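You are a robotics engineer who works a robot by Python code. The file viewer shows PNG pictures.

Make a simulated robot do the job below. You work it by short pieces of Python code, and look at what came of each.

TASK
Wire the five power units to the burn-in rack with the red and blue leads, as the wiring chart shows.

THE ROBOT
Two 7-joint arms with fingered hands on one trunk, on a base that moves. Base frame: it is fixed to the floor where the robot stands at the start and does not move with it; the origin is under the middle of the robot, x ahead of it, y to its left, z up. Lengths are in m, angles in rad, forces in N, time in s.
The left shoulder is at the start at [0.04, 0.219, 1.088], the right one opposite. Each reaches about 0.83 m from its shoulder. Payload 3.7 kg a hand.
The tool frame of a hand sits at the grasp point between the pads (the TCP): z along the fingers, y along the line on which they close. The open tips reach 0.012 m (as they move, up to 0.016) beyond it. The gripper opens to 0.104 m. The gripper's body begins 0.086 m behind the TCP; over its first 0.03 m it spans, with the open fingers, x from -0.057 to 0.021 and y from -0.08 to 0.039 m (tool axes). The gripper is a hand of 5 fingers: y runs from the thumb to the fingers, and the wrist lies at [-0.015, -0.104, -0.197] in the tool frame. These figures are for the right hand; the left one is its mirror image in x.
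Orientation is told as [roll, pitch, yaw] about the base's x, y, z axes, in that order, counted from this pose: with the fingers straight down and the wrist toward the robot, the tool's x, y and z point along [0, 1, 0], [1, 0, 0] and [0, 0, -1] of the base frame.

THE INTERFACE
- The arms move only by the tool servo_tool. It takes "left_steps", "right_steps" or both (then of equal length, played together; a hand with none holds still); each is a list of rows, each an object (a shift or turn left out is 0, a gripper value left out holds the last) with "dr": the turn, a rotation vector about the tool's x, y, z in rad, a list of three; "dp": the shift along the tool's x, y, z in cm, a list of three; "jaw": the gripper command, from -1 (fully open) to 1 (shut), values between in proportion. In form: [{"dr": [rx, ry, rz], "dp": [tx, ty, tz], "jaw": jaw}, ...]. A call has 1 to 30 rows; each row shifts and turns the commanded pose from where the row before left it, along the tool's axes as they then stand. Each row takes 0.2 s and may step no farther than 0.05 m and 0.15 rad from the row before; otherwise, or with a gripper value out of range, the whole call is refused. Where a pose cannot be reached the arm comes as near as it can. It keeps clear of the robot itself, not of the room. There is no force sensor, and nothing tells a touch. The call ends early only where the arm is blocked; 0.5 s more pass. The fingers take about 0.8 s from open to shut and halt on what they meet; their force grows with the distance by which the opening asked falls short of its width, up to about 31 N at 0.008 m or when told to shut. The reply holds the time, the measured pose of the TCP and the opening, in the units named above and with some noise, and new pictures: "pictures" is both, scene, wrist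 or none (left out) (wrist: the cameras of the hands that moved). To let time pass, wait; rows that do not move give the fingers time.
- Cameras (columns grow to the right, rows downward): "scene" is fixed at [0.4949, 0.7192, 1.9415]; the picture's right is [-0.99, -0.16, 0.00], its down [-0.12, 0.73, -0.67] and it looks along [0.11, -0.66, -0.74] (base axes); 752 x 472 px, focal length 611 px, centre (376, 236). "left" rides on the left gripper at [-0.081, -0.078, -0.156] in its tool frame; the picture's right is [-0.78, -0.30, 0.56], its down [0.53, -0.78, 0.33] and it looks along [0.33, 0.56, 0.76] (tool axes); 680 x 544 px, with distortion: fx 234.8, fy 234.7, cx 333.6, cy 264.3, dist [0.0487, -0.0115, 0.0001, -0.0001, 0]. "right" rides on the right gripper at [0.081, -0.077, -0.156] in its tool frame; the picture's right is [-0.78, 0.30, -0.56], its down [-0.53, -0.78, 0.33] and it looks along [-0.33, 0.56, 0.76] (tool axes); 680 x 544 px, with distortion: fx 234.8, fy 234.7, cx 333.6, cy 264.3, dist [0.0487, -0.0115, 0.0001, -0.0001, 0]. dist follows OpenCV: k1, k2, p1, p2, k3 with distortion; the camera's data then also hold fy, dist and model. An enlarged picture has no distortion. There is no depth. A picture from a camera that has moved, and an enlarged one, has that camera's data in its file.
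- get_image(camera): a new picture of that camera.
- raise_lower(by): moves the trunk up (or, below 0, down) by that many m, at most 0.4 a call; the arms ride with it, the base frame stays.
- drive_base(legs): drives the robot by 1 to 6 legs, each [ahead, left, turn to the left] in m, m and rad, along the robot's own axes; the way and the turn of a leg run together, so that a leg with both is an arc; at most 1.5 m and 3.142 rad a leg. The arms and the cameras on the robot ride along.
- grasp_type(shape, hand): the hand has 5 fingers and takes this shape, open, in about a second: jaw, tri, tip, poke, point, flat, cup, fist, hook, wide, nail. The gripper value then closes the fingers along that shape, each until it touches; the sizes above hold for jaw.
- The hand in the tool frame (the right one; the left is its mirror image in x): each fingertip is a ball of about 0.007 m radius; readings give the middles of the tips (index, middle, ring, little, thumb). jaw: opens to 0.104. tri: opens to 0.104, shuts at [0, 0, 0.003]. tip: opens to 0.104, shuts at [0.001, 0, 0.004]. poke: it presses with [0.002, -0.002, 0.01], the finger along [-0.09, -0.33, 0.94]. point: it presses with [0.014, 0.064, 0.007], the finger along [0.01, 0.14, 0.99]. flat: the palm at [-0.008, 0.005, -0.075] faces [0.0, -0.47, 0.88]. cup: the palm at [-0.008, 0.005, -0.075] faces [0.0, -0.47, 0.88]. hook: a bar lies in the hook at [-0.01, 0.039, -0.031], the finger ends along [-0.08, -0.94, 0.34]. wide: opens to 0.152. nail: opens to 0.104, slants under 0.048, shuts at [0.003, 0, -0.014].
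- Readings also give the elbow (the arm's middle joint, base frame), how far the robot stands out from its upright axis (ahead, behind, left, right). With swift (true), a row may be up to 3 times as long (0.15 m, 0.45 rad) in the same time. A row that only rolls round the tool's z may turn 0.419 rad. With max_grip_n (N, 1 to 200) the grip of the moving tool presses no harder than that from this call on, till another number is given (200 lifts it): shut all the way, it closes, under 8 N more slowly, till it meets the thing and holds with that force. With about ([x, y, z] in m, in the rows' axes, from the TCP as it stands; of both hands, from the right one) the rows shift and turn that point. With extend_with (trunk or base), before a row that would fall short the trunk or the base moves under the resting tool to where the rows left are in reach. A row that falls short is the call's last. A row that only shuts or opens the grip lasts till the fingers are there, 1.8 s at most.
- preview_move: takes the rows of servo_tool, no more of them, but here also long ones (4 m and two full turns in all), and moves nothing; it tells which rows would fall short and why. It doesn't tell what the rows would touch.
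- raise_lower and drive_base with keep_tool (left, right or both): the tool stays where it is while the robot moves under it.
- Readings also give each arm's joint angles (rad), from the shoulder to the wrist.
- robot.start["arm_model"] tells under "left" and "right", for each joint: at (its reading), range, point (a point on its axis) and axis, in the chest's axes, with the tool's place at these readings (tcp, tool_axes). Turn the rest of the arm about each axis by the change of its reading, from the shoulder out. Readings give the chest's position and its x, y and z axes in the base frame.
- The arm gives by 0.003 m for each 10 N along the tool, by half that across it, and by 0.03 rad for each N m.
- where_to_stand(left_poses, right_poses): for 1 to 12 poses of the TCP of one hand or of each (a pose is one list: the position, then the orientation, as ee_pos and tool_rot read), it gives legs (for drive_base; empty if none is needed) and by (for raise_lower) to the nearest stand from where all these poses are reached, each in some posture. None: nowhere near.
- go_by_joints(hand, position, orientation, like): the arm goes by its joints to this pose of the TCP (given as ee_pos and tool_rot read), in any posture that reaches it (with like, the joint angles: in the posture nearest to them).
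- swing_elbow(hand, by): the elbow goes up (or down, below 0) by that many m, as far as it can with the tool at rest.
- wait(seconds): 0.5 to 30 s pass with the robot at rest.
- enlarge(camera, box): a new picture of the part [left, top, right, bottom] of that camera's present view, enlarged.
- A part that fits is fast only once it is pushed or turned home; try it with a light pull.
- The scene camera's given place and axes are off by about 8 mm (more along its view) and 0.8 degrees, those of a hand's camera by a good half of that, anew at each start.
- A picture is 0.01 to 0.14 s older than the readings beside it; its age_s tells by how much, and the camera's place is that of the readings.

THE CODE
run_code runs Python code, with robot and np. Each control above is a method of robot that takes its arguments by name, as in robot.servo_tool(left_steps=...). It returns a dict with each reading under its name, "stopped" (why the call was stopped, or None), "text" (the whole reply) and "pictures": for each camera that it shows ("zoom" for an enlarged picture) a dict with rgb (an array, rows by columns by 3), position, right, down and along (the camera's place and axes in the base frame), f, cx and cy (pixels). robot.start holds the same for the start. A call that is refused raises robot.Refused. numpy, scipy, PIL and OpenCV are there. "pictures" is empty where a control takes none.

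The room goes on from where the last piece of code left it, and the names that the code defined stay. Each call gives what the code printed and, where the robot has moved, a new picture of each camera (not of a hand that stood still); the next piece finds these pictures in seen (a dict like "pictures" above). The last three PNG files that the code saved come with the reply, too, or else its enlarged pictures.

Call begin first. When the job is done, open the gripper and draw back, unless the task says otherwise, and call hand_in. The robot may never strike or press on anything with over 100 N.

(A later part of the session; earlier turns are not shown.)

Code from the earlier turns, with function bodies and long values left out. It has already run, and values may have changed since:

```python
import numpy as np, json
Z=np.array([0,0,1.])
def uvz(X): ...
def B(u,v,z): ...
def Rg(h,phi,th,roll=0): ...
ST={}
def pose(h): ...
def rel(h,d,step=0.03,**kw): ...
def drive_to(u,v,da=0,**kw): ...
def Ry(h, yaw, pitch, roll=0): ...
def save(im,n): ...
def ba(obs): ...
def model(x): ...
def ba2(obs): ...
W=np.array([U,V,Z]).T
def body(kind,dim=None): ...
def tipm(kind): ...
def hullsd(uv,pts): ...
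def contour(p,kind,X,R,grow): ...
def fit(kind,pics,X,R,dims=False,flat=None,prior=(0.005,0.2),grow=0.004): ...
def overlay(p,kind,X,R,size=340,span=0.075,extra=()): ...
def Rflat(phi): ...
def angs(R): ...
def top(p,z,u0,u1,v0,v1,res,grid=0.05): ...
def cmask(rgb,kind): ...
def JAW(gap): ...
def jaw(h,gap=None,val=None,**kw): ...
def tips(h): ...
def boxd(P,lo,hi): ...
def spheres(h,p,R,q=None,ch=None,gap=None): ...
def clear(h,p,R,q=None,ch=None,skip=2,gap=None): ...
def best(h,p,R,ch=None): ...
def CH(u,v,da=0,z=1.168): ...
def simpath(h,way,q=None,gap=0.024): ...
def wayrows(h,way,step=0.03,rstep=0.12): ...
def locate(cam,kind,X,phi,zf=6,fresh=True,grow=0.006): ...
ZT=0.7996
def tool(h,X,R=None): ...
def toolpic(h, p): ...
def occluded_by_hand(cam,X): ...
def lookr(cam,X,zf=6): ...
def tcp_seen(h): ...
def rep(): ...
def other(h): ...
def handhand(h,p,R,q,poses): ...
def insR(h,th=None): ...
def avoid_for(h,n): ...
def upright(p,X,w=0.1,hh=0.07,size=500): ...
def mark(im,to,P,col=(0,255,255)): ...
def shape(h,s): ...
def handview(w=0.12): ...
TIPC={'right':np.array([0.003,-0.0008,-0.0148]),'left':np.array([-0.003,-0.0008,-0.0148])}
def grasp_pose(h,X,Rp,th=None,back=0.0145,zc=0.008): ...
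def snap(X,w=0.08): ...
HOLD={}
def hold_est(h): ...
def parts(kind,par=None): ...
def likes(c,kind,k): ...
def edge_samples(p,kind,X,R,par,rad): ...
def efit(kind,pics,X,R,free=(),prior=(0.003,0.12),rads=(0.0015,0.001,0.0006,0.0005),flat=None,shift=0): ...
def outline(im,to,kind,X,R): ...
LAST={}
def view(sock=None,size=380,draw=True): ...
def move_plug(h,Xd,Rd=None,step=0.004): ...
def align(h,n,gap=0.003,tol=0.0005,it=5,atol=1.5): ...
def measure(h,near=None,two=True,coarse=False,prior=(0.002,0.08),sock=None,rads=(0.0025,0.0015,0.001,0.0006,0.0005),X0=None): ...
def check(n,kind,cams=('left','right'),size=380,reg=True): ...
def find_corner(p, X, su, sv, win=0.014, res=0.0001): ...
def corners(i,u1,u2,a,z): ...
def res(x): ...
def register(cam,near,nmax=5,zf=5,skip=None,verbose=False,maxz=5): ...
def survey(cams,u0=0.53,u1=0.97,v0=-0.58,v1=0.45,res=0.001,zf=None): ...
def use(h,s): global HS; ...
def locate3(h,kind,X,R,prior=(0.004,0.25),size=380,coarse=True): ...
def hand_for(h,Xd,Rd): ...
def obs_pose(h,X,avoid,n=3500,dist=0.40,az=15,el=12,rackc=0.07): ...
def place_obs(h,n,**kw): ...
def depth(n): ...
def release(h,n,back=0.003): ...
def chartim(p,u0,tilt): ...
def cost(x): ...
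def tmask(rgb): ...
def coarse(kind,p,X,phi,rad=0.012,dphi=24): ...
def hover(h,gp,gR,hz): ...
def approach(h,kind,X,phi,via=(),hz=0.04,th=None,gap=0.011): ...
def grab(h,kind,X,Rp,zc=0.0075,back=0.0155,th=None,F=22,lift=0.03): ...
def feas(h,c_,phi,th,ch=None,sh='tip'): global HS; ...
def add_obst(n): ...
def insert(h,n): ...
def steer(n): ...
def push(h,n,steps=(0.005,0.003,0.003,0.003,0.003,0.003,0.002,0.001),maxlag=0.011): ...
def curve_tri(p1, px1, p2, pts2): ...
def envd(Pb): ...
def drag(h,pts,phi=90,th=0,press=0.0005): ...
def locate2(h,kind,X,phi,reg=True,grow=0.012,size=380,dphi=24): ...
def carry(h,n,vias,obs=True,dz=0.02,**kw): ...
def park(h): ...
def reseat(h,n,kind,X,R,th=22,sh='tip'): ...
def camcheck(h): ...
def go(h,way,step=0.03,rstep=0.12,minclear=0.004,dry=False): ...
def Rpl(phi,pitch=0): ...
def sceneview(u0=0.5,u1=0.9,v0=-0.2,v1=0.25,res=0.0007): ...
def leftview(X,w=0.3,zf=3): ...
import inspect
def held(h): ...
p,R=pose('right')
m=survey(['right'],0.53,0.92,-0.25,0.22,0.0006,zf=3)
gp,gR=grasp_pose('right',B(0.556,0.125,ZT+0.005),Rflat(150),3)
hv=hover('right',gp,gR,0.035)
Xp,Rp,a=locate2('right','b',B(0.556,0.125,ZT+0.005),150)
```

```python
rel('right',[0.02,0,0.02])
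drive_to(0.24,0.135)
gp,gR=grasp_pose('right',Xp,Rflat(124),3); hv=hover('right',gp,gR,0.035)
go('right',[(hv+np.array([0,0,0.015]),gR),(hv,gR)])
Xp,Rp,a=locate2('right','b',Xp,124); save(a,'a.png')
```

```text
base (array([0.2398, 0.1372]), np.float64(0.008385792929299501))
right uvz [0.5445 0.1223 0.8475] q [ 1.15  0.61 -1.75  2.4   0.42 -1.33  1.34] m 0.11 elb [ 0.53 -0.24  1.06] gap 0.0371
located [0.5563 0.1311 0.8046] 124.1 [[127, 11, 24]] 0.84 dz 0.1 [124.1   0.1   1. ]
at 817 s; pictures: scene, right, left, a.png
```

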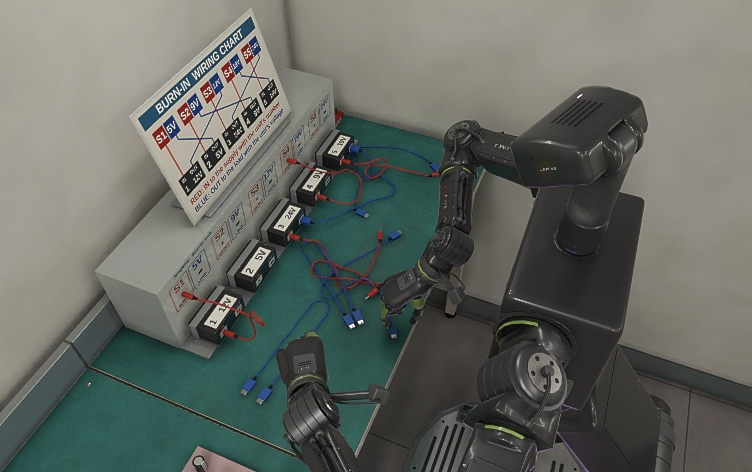

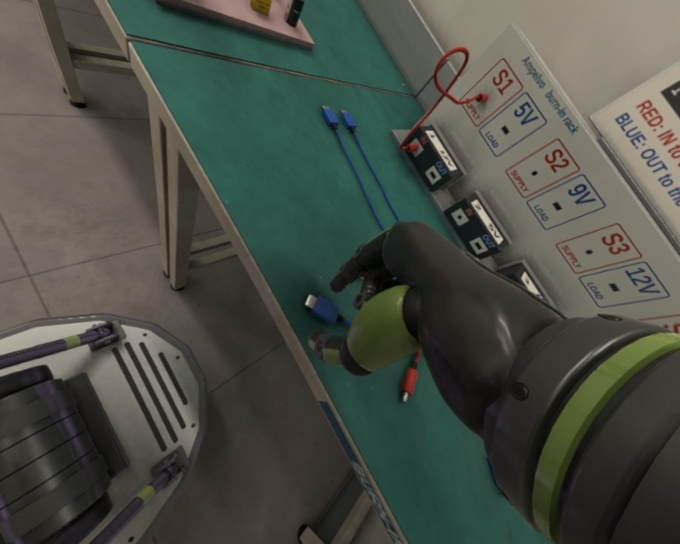

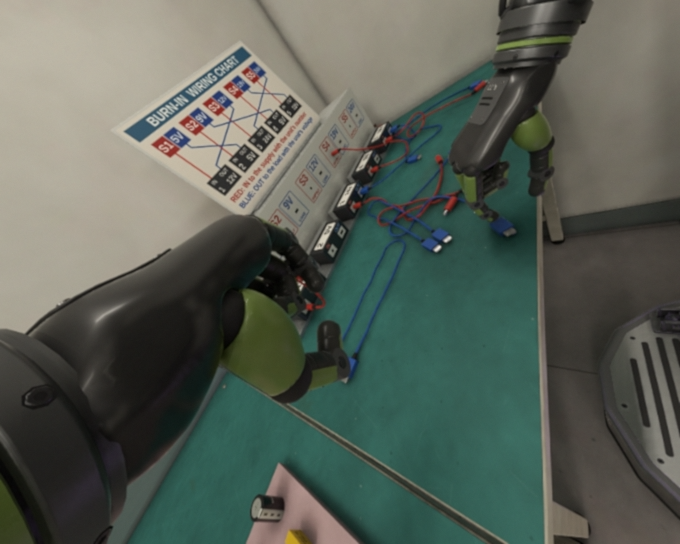

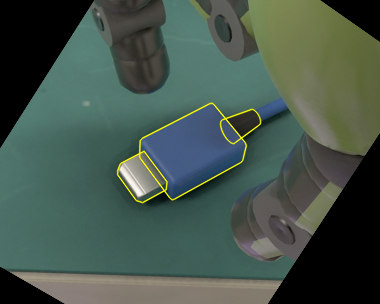

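```python
a=grab('right','b',Xp,Rp,th=3,F=14,lift=0.02); save(a,'c.png')
print(HOLD['right'])
go('right',[hand_for('right',B(0.575,0.11,0.865),Rpl(135,0)),hand_for('right',B(0.615,0.07,0.91),Rpl(160,0))],step=0.015)
save(leftview(B(0.65,0.04,0.85),0.28,3),'a.png')
go('right',[hand_for('right',B(0.66,0.02,0.935),Rpl(185,0))],step=0.015)
save(leftview(B(0.67,0.03,0.86),0.28,3),'b.png')
```

```text
located [0.5565 0.1312 0.8046] 123.8 [[129, 15, 39]] 0.87 dz 0.6 [123.9   0.1  -0.3]
grab z 0.8117 want 0.8106 gap 0.0235 0.0144
plug [0.5545 0.1306 0.8245] [124.9   3.2  -1.1] [[73, 42, 19]] tool [15.3 -2.2  6. ] gap 0.0144
('b', array([ 0.0153, -0.0022,  0.006 ]), array([[ 0.9997, -0.023 , -0.0086],
       [-0.0231, -0.9996, -0.0169],
       [-0.0083,  0.0171, -0.9998]]))
right uvz [0.6302 0.0651 0.9163] q [ 1.59  0.85 -1.8   2.14  1.36 -0.76  0.16] m 0.37 elb [ 0.51 -0.31  1.17] gap 0.0143
right uvz [0.6748 0.0243 0.9415] q [ 1.56  0.85 -1.65  1.81  1.98 -1.   -0.82] m 0.71 elb [ 0.51 -0.31  1.17] gap 0.0143
at 829 s; pictures: scene, right, c.png, a.png, b.png
```

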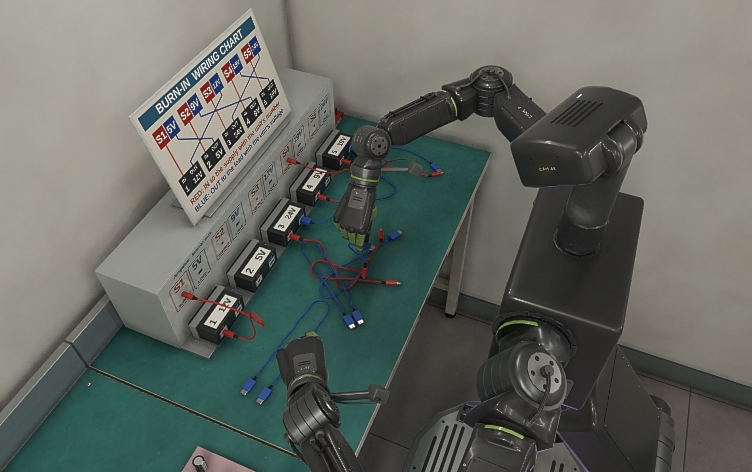

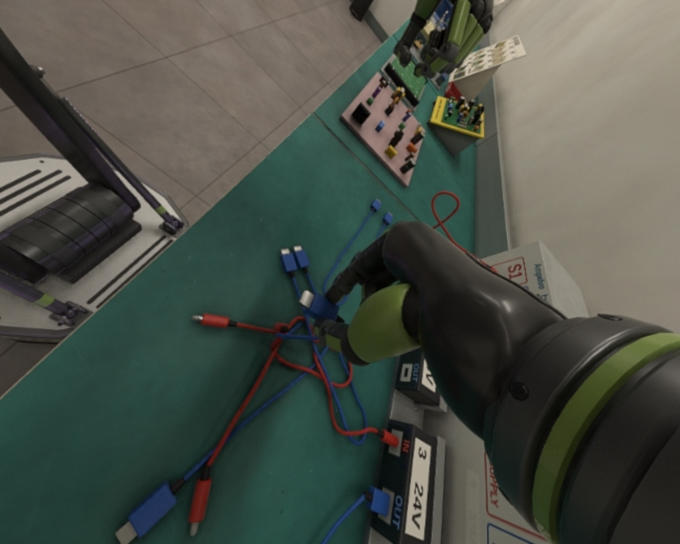

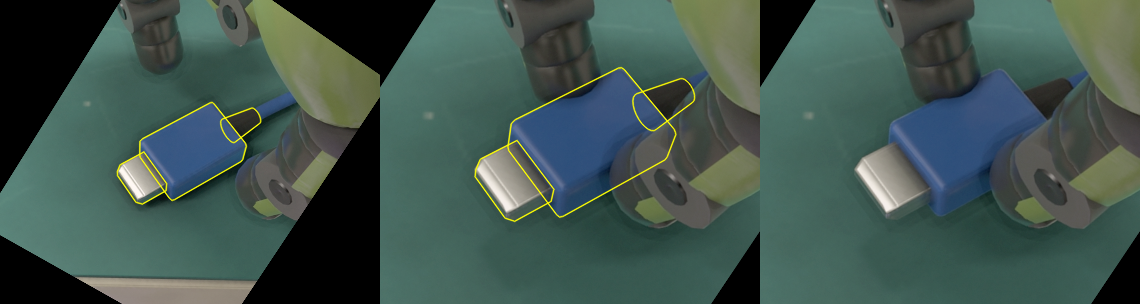

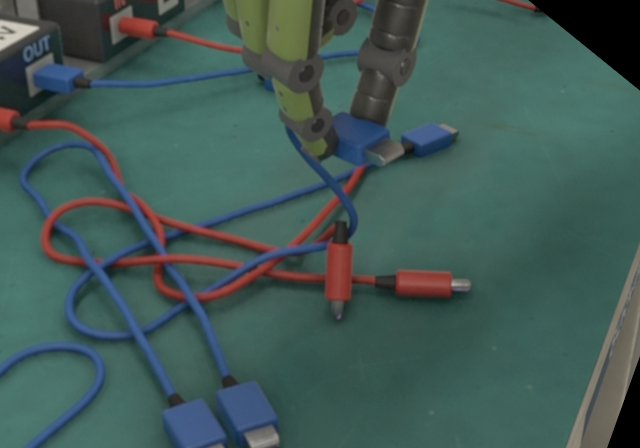

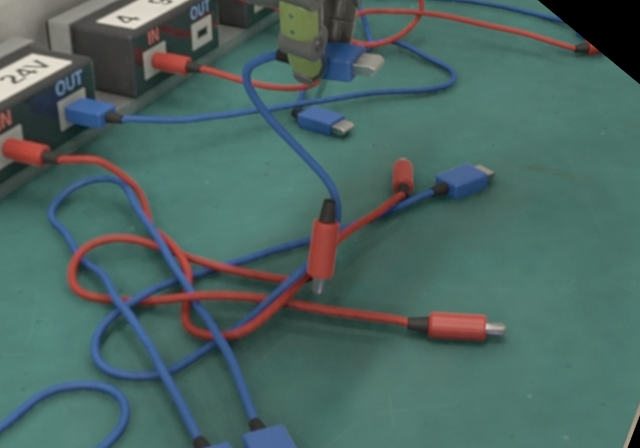

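```python
go('right',[hand_for('right',B(0.665,0.02,0.96),Rpl(185,0))],step=0.01)
save(leftview(B(0.68,0.03,0.87),0.26,3),'a.png')
go('right',[hand_for('right',B(0.69,0.025,0.968),Rpl(190,0))],step=0.01)
save(leftview(B(0.68,0.03,0.87),0.26,3),'b.png')
```

```text
right uvz [0.68   0.024  0.9668] q [ 1.6   0.84 -1.64  1.79  2.01 -1.05 -0.82] m 0.73 elb [ 0.51 -0.31  1.18] gap 0.0143
right uvz [0.7045 0.0295 0.9747] q [ 1.6   0.76 -1.59  1.64  2.08 -1.15 -0.94] m 0.78 elb [ 0.53 -0.29  1.17] gap 0.0143
at 833 s; pictures: scene, right, a.png, b.png
```

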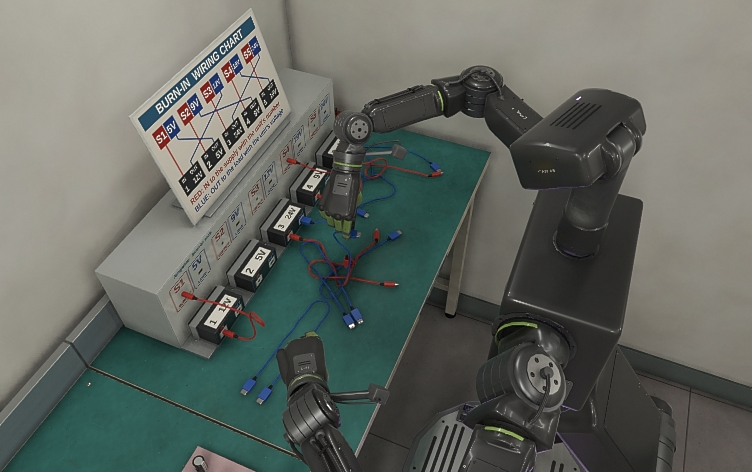

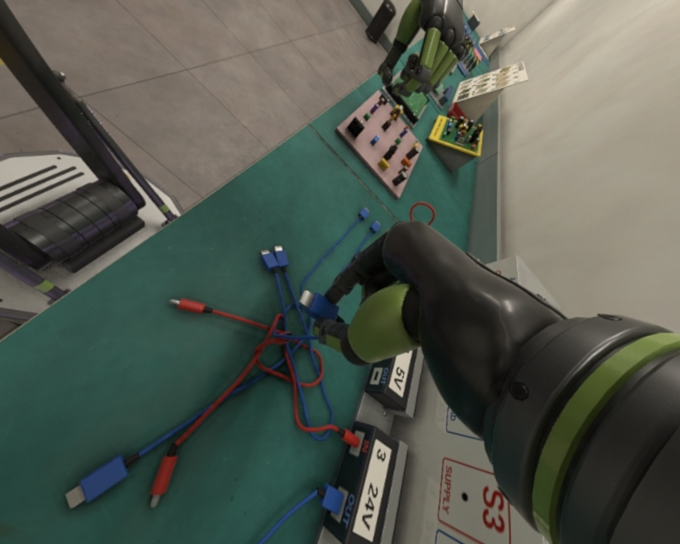

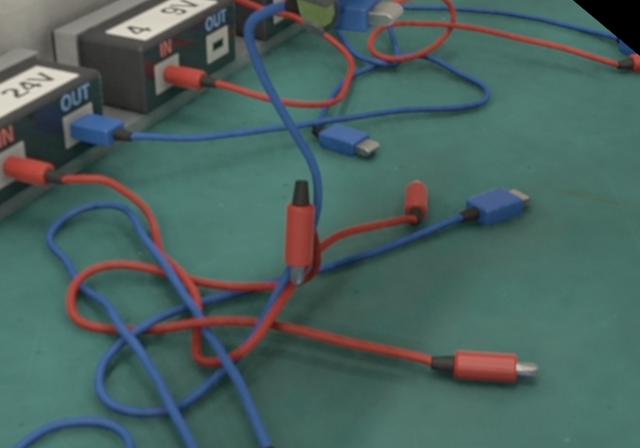

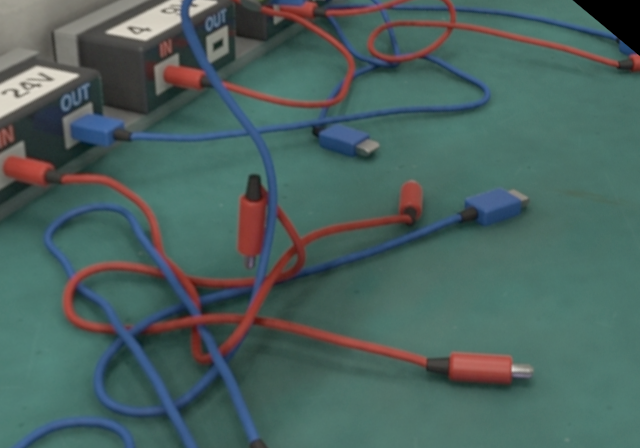

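```python
def rightview(X,w=0.25,zf=3):
    c=lookr('right',X,w,zf) if False else None
go('right',[hand_for('right',B(0.675,-0.02,0.962),Rpl(195,0))],step=0.01)
save(leftview(B(0.68,0.01,0.86),0.26,3),'a.png')
go('right',[hand_for('right',B(0.675,-0.06,0.94),Rpl(200,0))],step=0.01)
save(leftview(B(0.68,0.0,0.85),0.26,3),'b.png')
```

```text
right uvz [ 0.6886 -0.0148  0.9682] q [ 1.57  0.87 -1.58  1.66  2.12 -1.23 -1.1 ] m 0.74 elb [ 0.51 -0.31  1.17] gap 0.0143
right uvz [ 0.6896 -0.0529  0.9451] q [ 1.51  0.91 -1.57  1.6   2.13 -1.31 -1.3 ] m 0.70 elb [ 0.5  -0.32  1.16] gap 0.0146
at 838 s; pictures: scene, right, a.png, b.png
```

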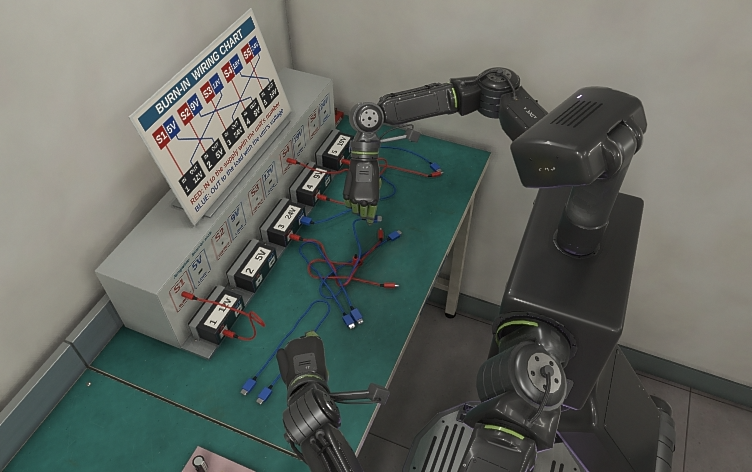

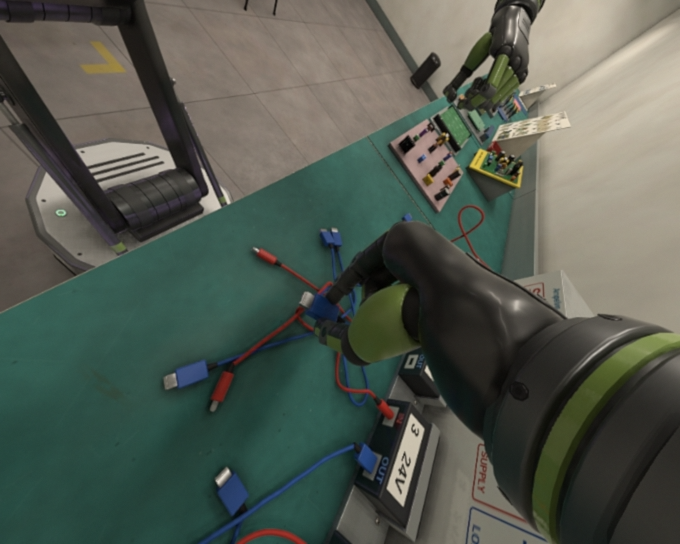

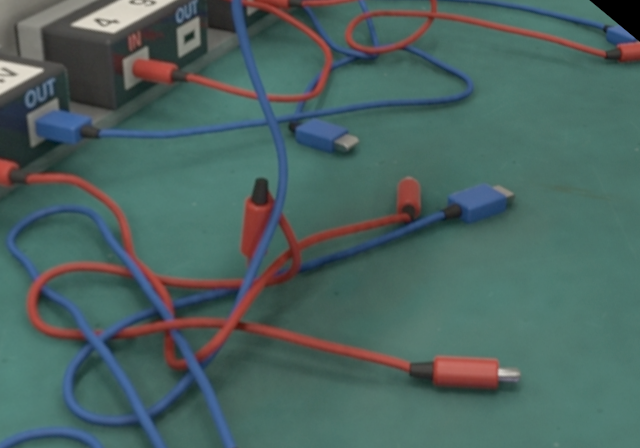

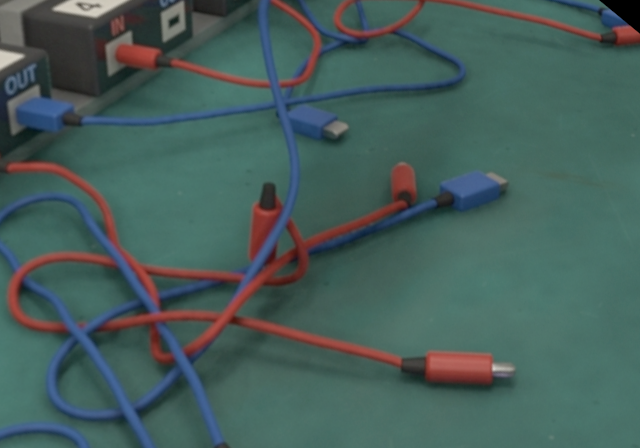

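```python
go('right',[hand_for('right',B(0.685,0.01,0.955),Rpl(195,0)),hand_for('right',B(0.73,0.045,0.95),Rpl(195,0)),hand_for('right',B(0.775,0.03,0.915),Rpl(200,0))],step=0.012)
save(leftview(B(0.72,0.01,0.85),0.26,3),'a.png')
r=robot.enlarge(camera='scene',box=[290,190,420,310]); save(r['pictures']['zoom']['rgb'],'b.png')
```

```text
right uvz [0.7897 0.0378 0.9203] q [ 1.49  0.46 -1.58  1.03  2.15 -1.34 -1.4 ] m 0.66 elb [ 0.58 -0.2   1.15] gap 0.0146
at 841 s; pictures: scene, right, a.png, b.png
```

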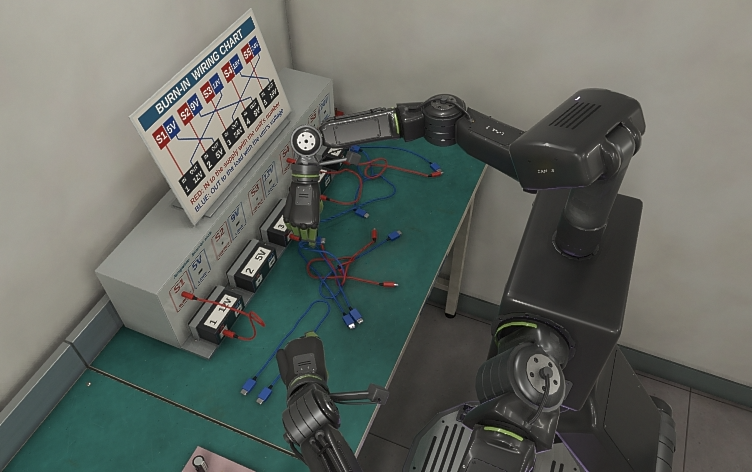

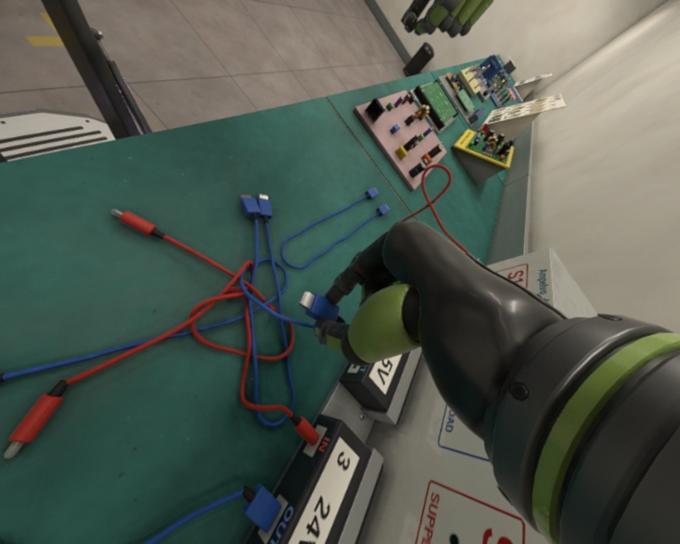

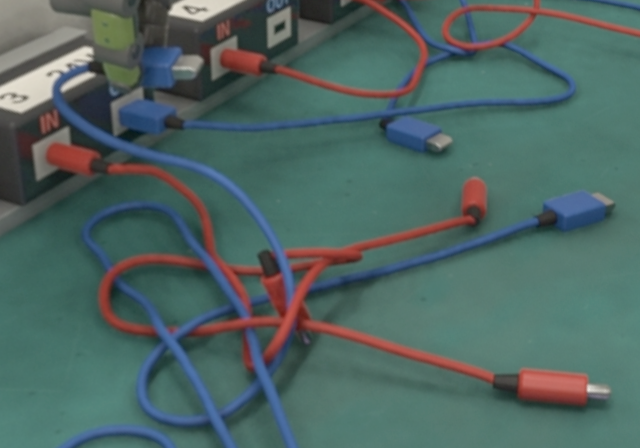

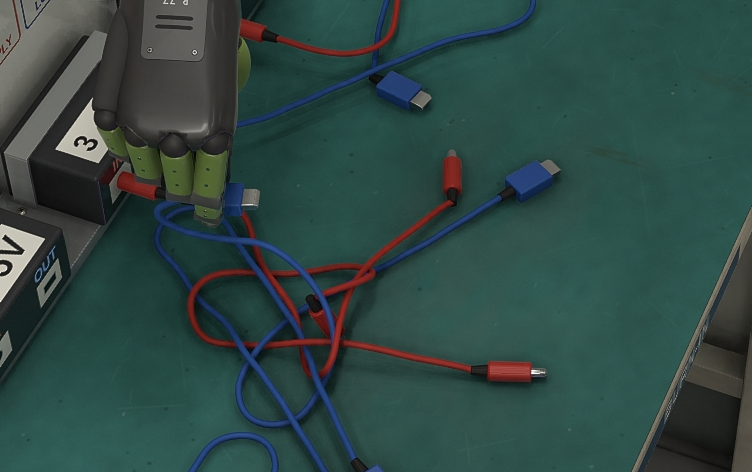

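```python
way=[hand_for('right',B(0.78,0.08,0.915),Rpl(150,0)),hand_for('right',B(0.80,0.16,0.87),Rpl(100,0)),hand_for('right',B(0.805,0.185,0.83),Rpl(90,0))]
go('right',way,step=0.015)
save(leftview(B(0.75,0.08,0.82),0.3,3),'a.png')
```

```text
right uvz [0.8086 0.1694 0.8364] q [ 1.54  0.1  -1.98  1.36  0.93 -1.08  1.6 ] m 0.50 elb [ 0.6  -0.09  1.15] gap 0.0136
at 847 s; pictures: scene, right, a.png
```

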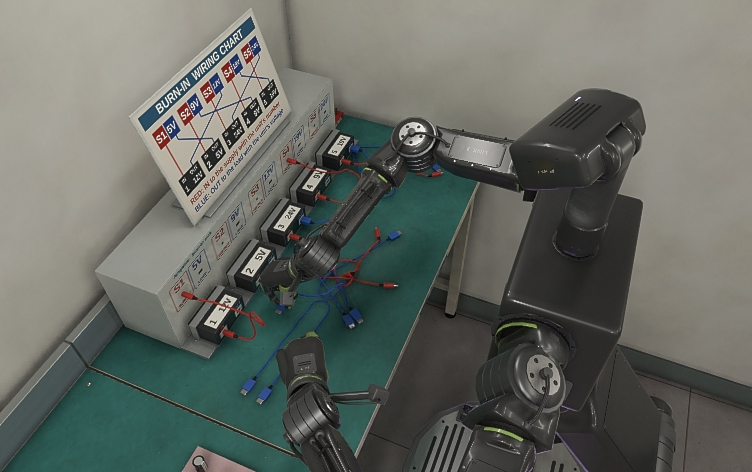

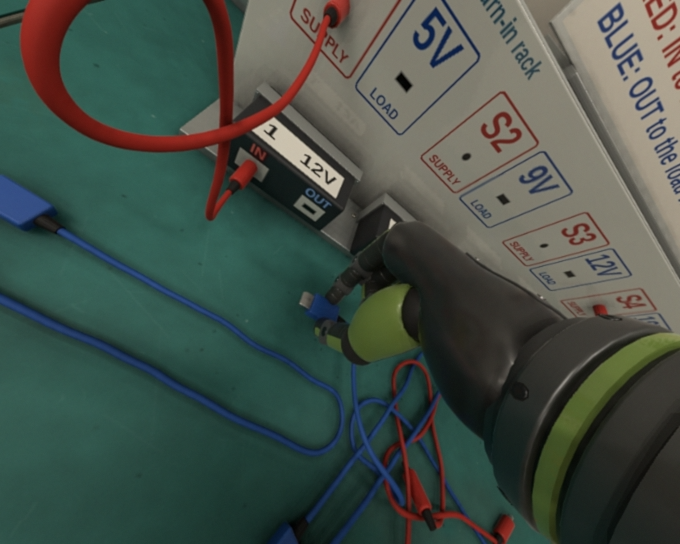

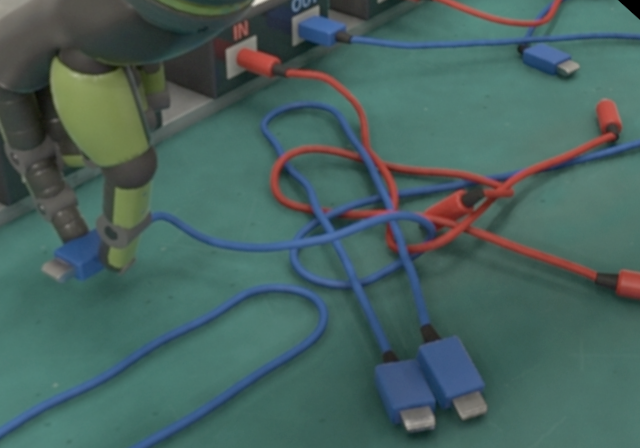

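```python
go('right',[hand_for('right',B(0.805,0.185,0.8085),Rpl(90,0))],step=0.008,minclear=0.0)
jaw('right',0.036); HOLD.pop('right')
rel('right',[0,0,0.02]); rel('right',[0,0,0.05])
go('right',[(B(0.78,0.04,0.92),Rg('right',80,5)),(B(0.775,-0.04,0.92),Ry('right',0,0))])
m=survey(['right'],0.58,0.88,-0.17,0.20,0.0004,zf=3); save(m,'a.png')
save(leftview(B(0.70,0.015,0.81),0.13,6),'b.png')
r=robot.enlarge(camera='scene',box=[310,245,380,305]); save(r['pictures']['zoom']['rgb'],'c.png')
```

```text
right uvz [0.8062 0.1674 0.814 ] q [ 1.5   0.09 -1.99  1.32  0.91 -1.06  1.6 ] m 0.49 elb [ 0.6  -0.09  1.14] gap 0.0135
right uvz [ 0.7751 -0.0388  0.9202] q [ 1.8   0.77 -2.04  1.9   0.95 -1.    1.39] m 0.52 elb [ 0.52 -0.29  1.21] gap 0.0356
at 853 s; pictures: scene, right, a.png, b.png, c.png
```

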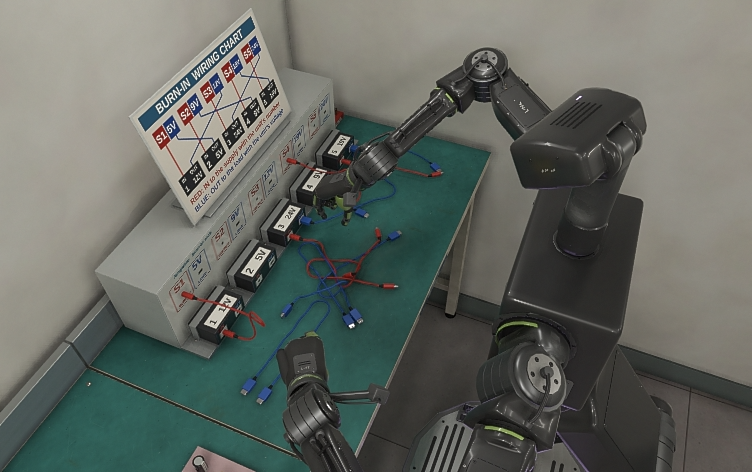

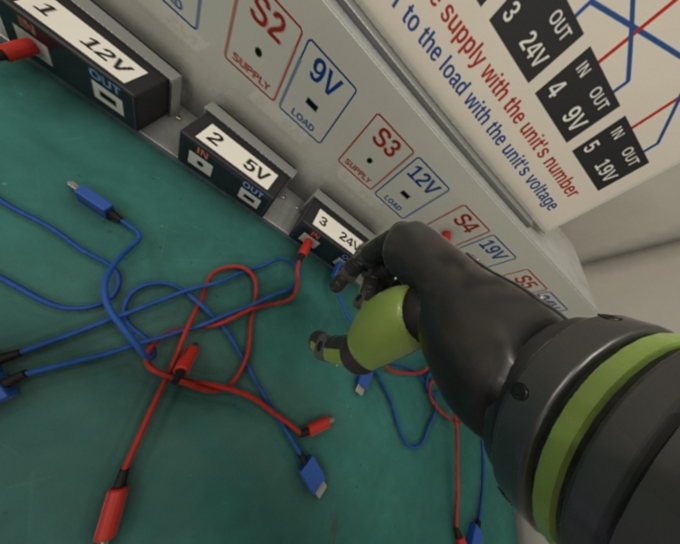

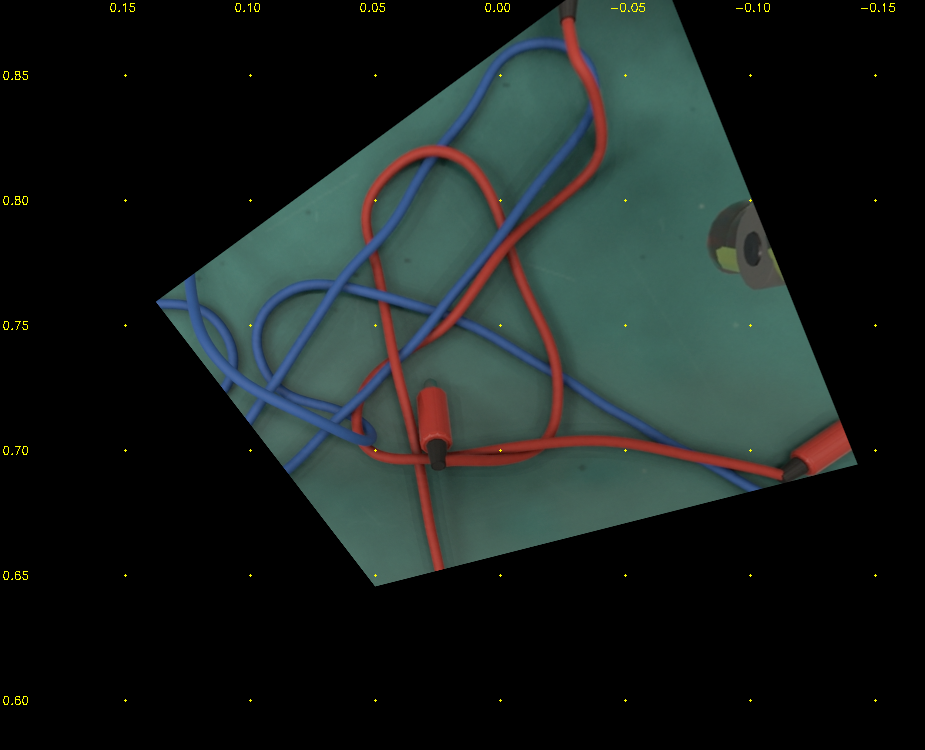

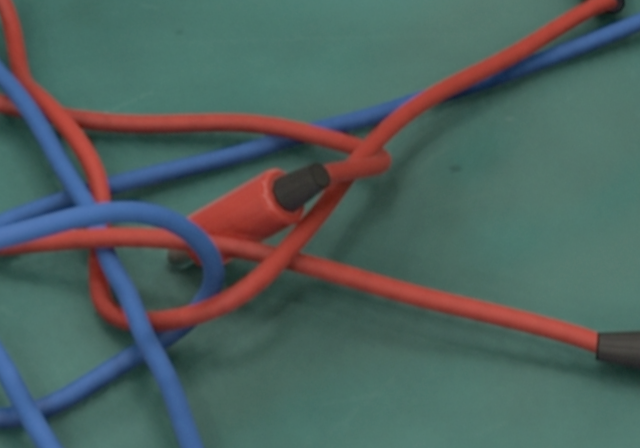

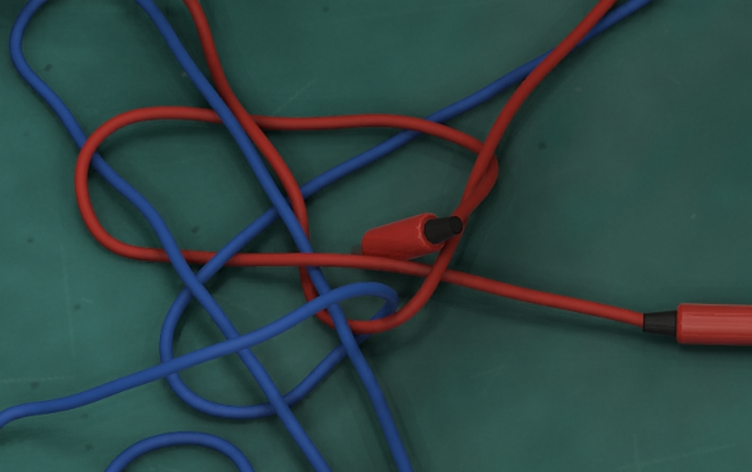

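```python
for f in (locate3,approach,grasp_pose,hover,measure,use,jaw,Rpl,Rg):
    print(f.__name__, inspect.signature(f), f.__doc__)
print(feas('right',(0.725,0.027),0,17,sh='nail'),feas('right',(0.725,0.027),0,30,sh='nail'))
gp,gR=grasp_pose('right',B(0.72,0.027,0.81),Rflat(0),17)
print(uvz(gp),(W.T@gR).round(2) if W.shape==(3,3) else gR)
import dis
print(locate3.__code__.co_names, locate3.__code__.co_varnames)
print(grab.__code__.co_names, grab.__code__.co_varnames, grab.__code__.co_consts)
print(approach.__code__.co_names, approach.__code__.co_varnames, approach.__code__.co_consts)
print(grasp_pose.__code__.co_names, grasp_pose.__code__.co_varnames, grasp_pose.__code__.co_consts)
```

```text
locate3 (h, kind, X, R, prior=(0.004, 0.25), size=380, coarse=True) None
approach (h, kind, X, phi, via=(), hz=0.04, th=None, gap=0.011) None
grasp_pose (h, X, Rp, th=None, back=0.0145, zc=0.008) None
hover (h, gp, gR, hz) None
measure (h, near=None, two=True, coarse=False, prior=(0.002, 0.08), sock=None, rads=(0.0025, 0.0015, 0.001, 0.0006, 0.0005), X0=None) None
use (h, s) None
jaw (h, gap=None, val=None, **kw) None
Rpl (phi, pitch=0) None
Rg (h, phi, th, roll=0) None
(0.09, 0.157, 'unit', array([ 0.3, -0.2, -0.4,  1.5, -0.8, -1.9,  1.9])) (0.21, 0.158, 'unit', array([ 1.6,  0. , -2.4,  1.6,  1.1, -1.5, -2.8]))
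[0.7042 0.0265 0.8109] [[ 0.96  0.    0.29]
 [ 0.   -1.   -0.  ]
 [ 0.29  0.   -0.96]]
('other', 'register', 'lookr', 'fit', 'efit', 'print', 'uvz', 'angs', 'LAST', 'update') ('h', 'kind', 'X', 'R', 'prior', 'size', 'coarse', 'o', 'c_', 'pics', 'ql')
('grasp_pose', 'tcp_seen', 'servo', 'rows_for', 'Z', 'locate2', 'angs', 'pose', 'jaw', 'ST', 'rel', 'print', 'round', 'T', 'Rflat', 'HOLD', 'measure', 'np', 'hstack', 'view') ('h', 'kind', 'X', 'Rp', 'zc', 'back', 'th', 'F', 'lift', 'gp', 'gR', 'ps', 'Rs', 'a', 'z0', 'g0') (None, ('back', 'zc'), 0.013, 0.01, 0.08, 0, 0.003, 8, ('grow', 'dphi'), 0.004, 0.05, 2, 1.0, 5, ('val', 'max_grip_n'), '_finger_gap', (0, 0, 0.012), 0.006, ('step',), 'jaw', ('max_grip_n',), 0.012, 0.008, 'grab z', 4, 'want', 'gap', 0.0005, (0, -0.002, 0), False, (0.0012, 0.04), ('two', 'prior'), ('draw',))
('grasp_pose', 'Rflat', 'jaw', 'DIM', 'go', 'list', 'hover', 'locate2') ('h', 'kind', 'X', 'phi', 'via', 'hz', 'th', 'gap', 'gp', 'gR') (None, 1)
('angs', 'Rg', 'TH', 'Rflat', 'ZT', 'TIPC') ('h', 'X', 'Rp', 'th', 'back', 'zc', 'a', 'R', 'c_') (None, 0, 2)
at 853 s; pictures: none, as the robot has not moved
```

```python
r=robot.wait(seconds=0.5)
print(r['text'][:1500])
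print({k:v for k,v in r.items() if k not in('text','pictures')}.keys())
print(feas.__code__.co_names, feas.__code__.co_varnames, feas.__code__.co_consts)
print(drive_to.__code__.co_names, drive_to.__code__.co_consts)
```

```text
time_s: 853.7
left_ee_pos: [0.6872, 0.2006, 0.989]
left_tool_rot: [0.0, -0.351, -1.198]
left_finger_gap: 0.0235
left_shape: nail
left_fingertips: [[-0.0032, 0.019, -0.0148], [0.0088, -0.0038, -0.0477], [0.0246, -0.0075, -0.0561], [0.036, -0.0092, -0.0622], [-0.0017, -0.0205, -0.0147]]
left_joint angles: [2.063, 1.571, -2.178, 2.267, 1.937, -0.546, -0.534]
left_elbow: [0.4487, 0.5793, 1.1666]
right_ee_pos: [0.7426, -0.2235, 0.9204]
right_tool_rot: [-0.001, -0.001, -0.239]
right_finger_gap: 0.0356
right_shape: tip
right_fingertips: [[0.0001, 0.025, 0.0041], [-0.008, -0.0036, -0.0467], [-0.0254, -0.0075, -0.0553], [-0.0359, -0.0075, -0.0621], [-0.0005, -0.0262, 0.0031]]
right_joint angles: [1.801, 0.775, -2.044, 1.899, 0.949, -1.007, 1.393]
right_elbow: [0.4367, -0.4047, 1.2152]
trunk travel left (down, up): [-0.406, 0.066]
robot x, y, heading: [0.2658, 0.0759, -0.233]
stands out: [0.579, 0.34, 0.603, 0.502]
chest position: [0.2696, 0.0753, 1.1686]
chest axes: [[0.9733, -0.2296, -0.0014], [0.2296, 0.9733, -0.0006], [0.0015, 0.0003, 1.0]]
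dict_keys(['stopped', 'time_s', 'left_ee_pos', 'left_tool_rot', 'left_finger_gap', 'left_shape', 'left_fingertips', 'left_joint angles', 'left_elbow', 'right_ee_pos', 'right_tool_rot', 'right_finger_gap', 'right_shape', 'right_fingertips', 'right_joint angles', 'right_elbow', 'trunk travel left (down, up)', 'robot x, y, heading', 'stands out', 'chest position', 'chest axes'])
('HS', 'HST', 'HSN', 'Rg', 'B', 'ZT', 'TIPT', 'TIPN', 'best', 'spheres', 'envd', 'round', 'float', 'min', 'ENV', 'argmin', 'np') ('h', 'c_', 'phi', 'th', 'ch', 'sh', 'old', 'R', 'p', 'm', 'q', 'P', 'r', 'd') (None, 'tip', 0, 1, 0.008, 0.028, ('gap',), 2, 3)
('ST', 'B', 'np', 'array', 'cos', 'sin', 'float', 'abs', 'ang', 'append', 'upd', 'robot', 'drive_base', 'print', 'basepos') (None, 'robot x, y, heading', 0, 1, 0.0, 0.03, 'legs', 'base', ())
at 854 s; pictures: scene
```

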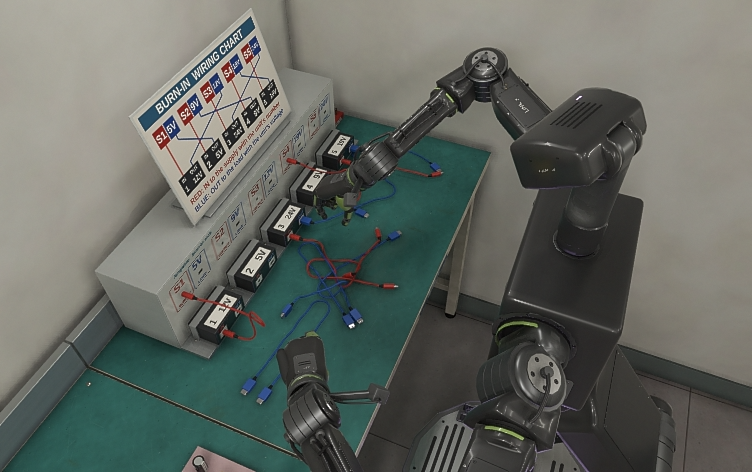

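```python
rel('right',[-0.03,0,0.03])
drive_to(0.27,0.22)
use('right','nail'); jaw('right',0.024)
go('left',[(B(0.68,0.33,0.98),Ry('left',-55,20))])
print(feas('right',(0.725,0.027),0,5,sh='nail'))
X0=B(0.724,0.028,0.8085); R0=Rpl(5,-33)
R=Rg('right',5,5); p=X0+R0@np.array([-0.016,0,0])-R@TIPC['right']+Z*0.05
print(TIPC,uvz(p))
go('right',[(p+Z*0.03,R),(p,R)])
res=locate3('right','r',X0,R0,prior=(0.008,0.4))
print(type(res),len(res))
```

```text
base (array([0.2727, 0.2169]), np.float64(0.010385792929299503))
left uvz [0.6804 0.33   0.9797] q [ 1.89  1.14 -2.09  2.29  1.12 -0.34  0.46] m 0.23 elb [0.45 0.72 1.21] gap 0.0235
(0.05, 0.125, 'unit', array([ 1.2,  0.5, -1.6,  1.7,  0.9, -2. ,  2.8]))
{'right': array([ 0.003 , -0.0008, -0.0148]), 'left': array([-0.003 , -0.0008, -0.0148])} [0.709  0.0259 0.8522]
right uvz [0.7089 0.0265 0.8533] q [ 1.52  0.52 -1.92  1.87  1.18 -1.84  2.92] m 0.09 elb [ 0.6  -0.14  1.15] gap 0.0242
located [0.721  0.0279 0.807 ] [  2.3 -41.   -1.6] [[70, 15, 4], [77, 4, 34]]
<class 'tuple'> 2
at 866 s; pictures: scene, right, left, 2385_zoom.png, 2386_zoom.png, 2387_zoom.png
```

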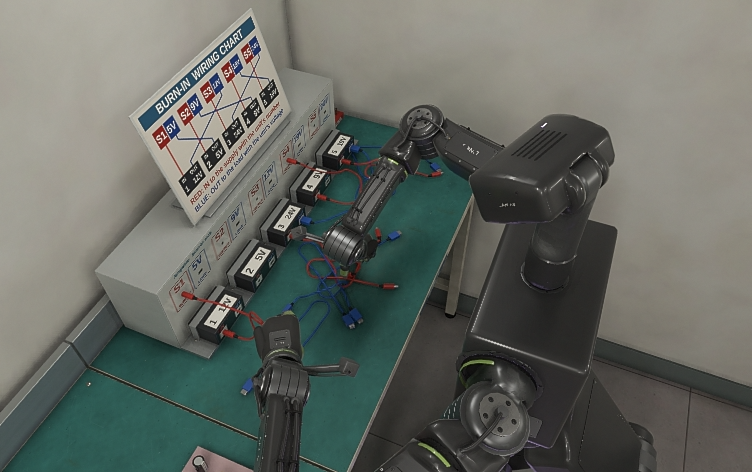

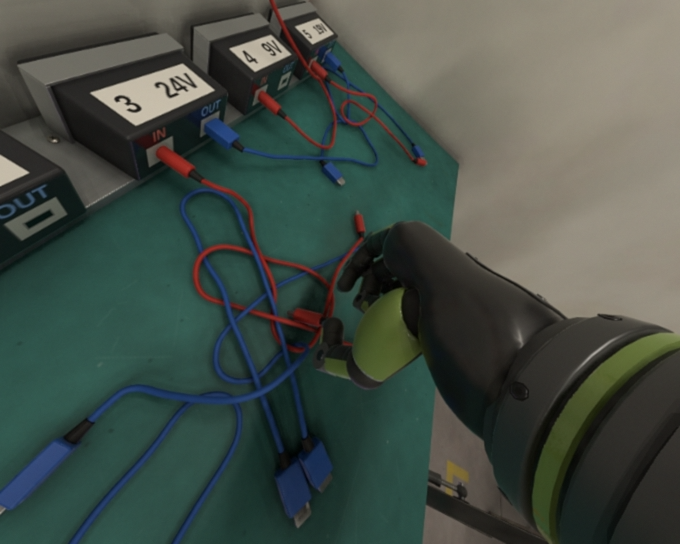

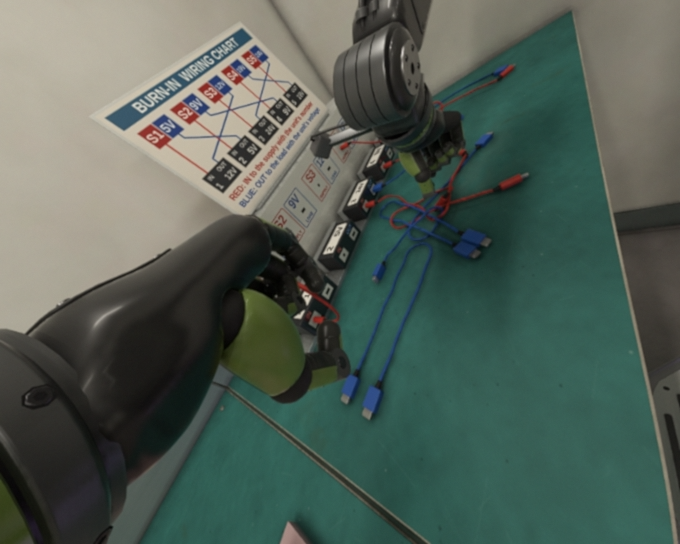

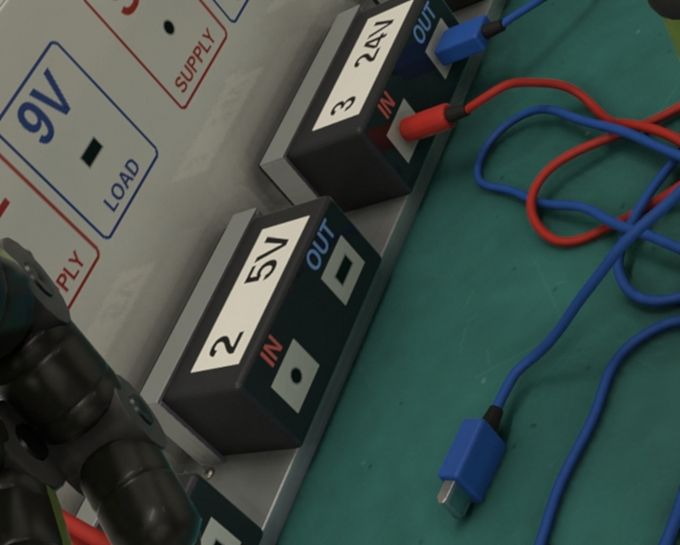

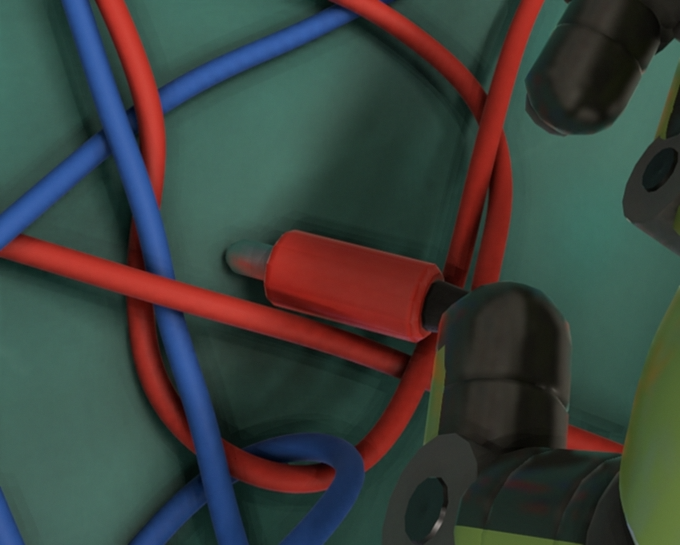

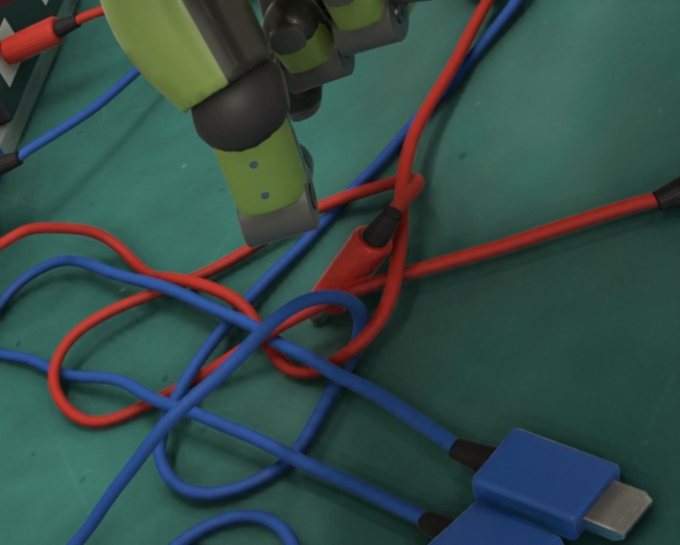

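```python
X1,R1=LAST['X'],LAST['R']
jaw('right',0.020)
R=Rg('right',2,3); c_=X1+R1@np.array([-0.016,0,0])+Z*0.0005
ps,Rs=tcp_seen('right'); pr,Rr=pose('right'); off=ps-pr; print(off)
p=c_-R@TIPC['right']-off
go('right',[(p+Z*0.012,R)],step=0.01,minclear=-1)
res=locate3('right','r',X1,R1,prior=(0.003,0.15))
print(np.array(ST['right_fingertips']))
```

```text
[-0.0002  0.0003  0.0008]
right uvz [0.7064 0.0257 0.815 ] q [ 1.44  0.49 -1.93  1.77  1.16 -1.8   2.93] m 0.07 elb [ 0.6  -0.13  1.13] gap 0.0196
located [0.7189 0.0273 0.8068] [  3.3 -36.5  -1.1] [[71, 15, 38], [39, 1, 33]]
[[ 0.0031  0.0172 -0.0142]
 [-0.009  -0.0047 -0.0474]
 [-0.0256 -0.0069 -0.0551]
 [-0.037  -0.0075 -0.0621]
 [ 0.0016 -0.018  -0.0155]]
at 869 s; pictures: scene, right, 2396_zoom.png, 2397_zoom.png, 2398_zoom.png
```

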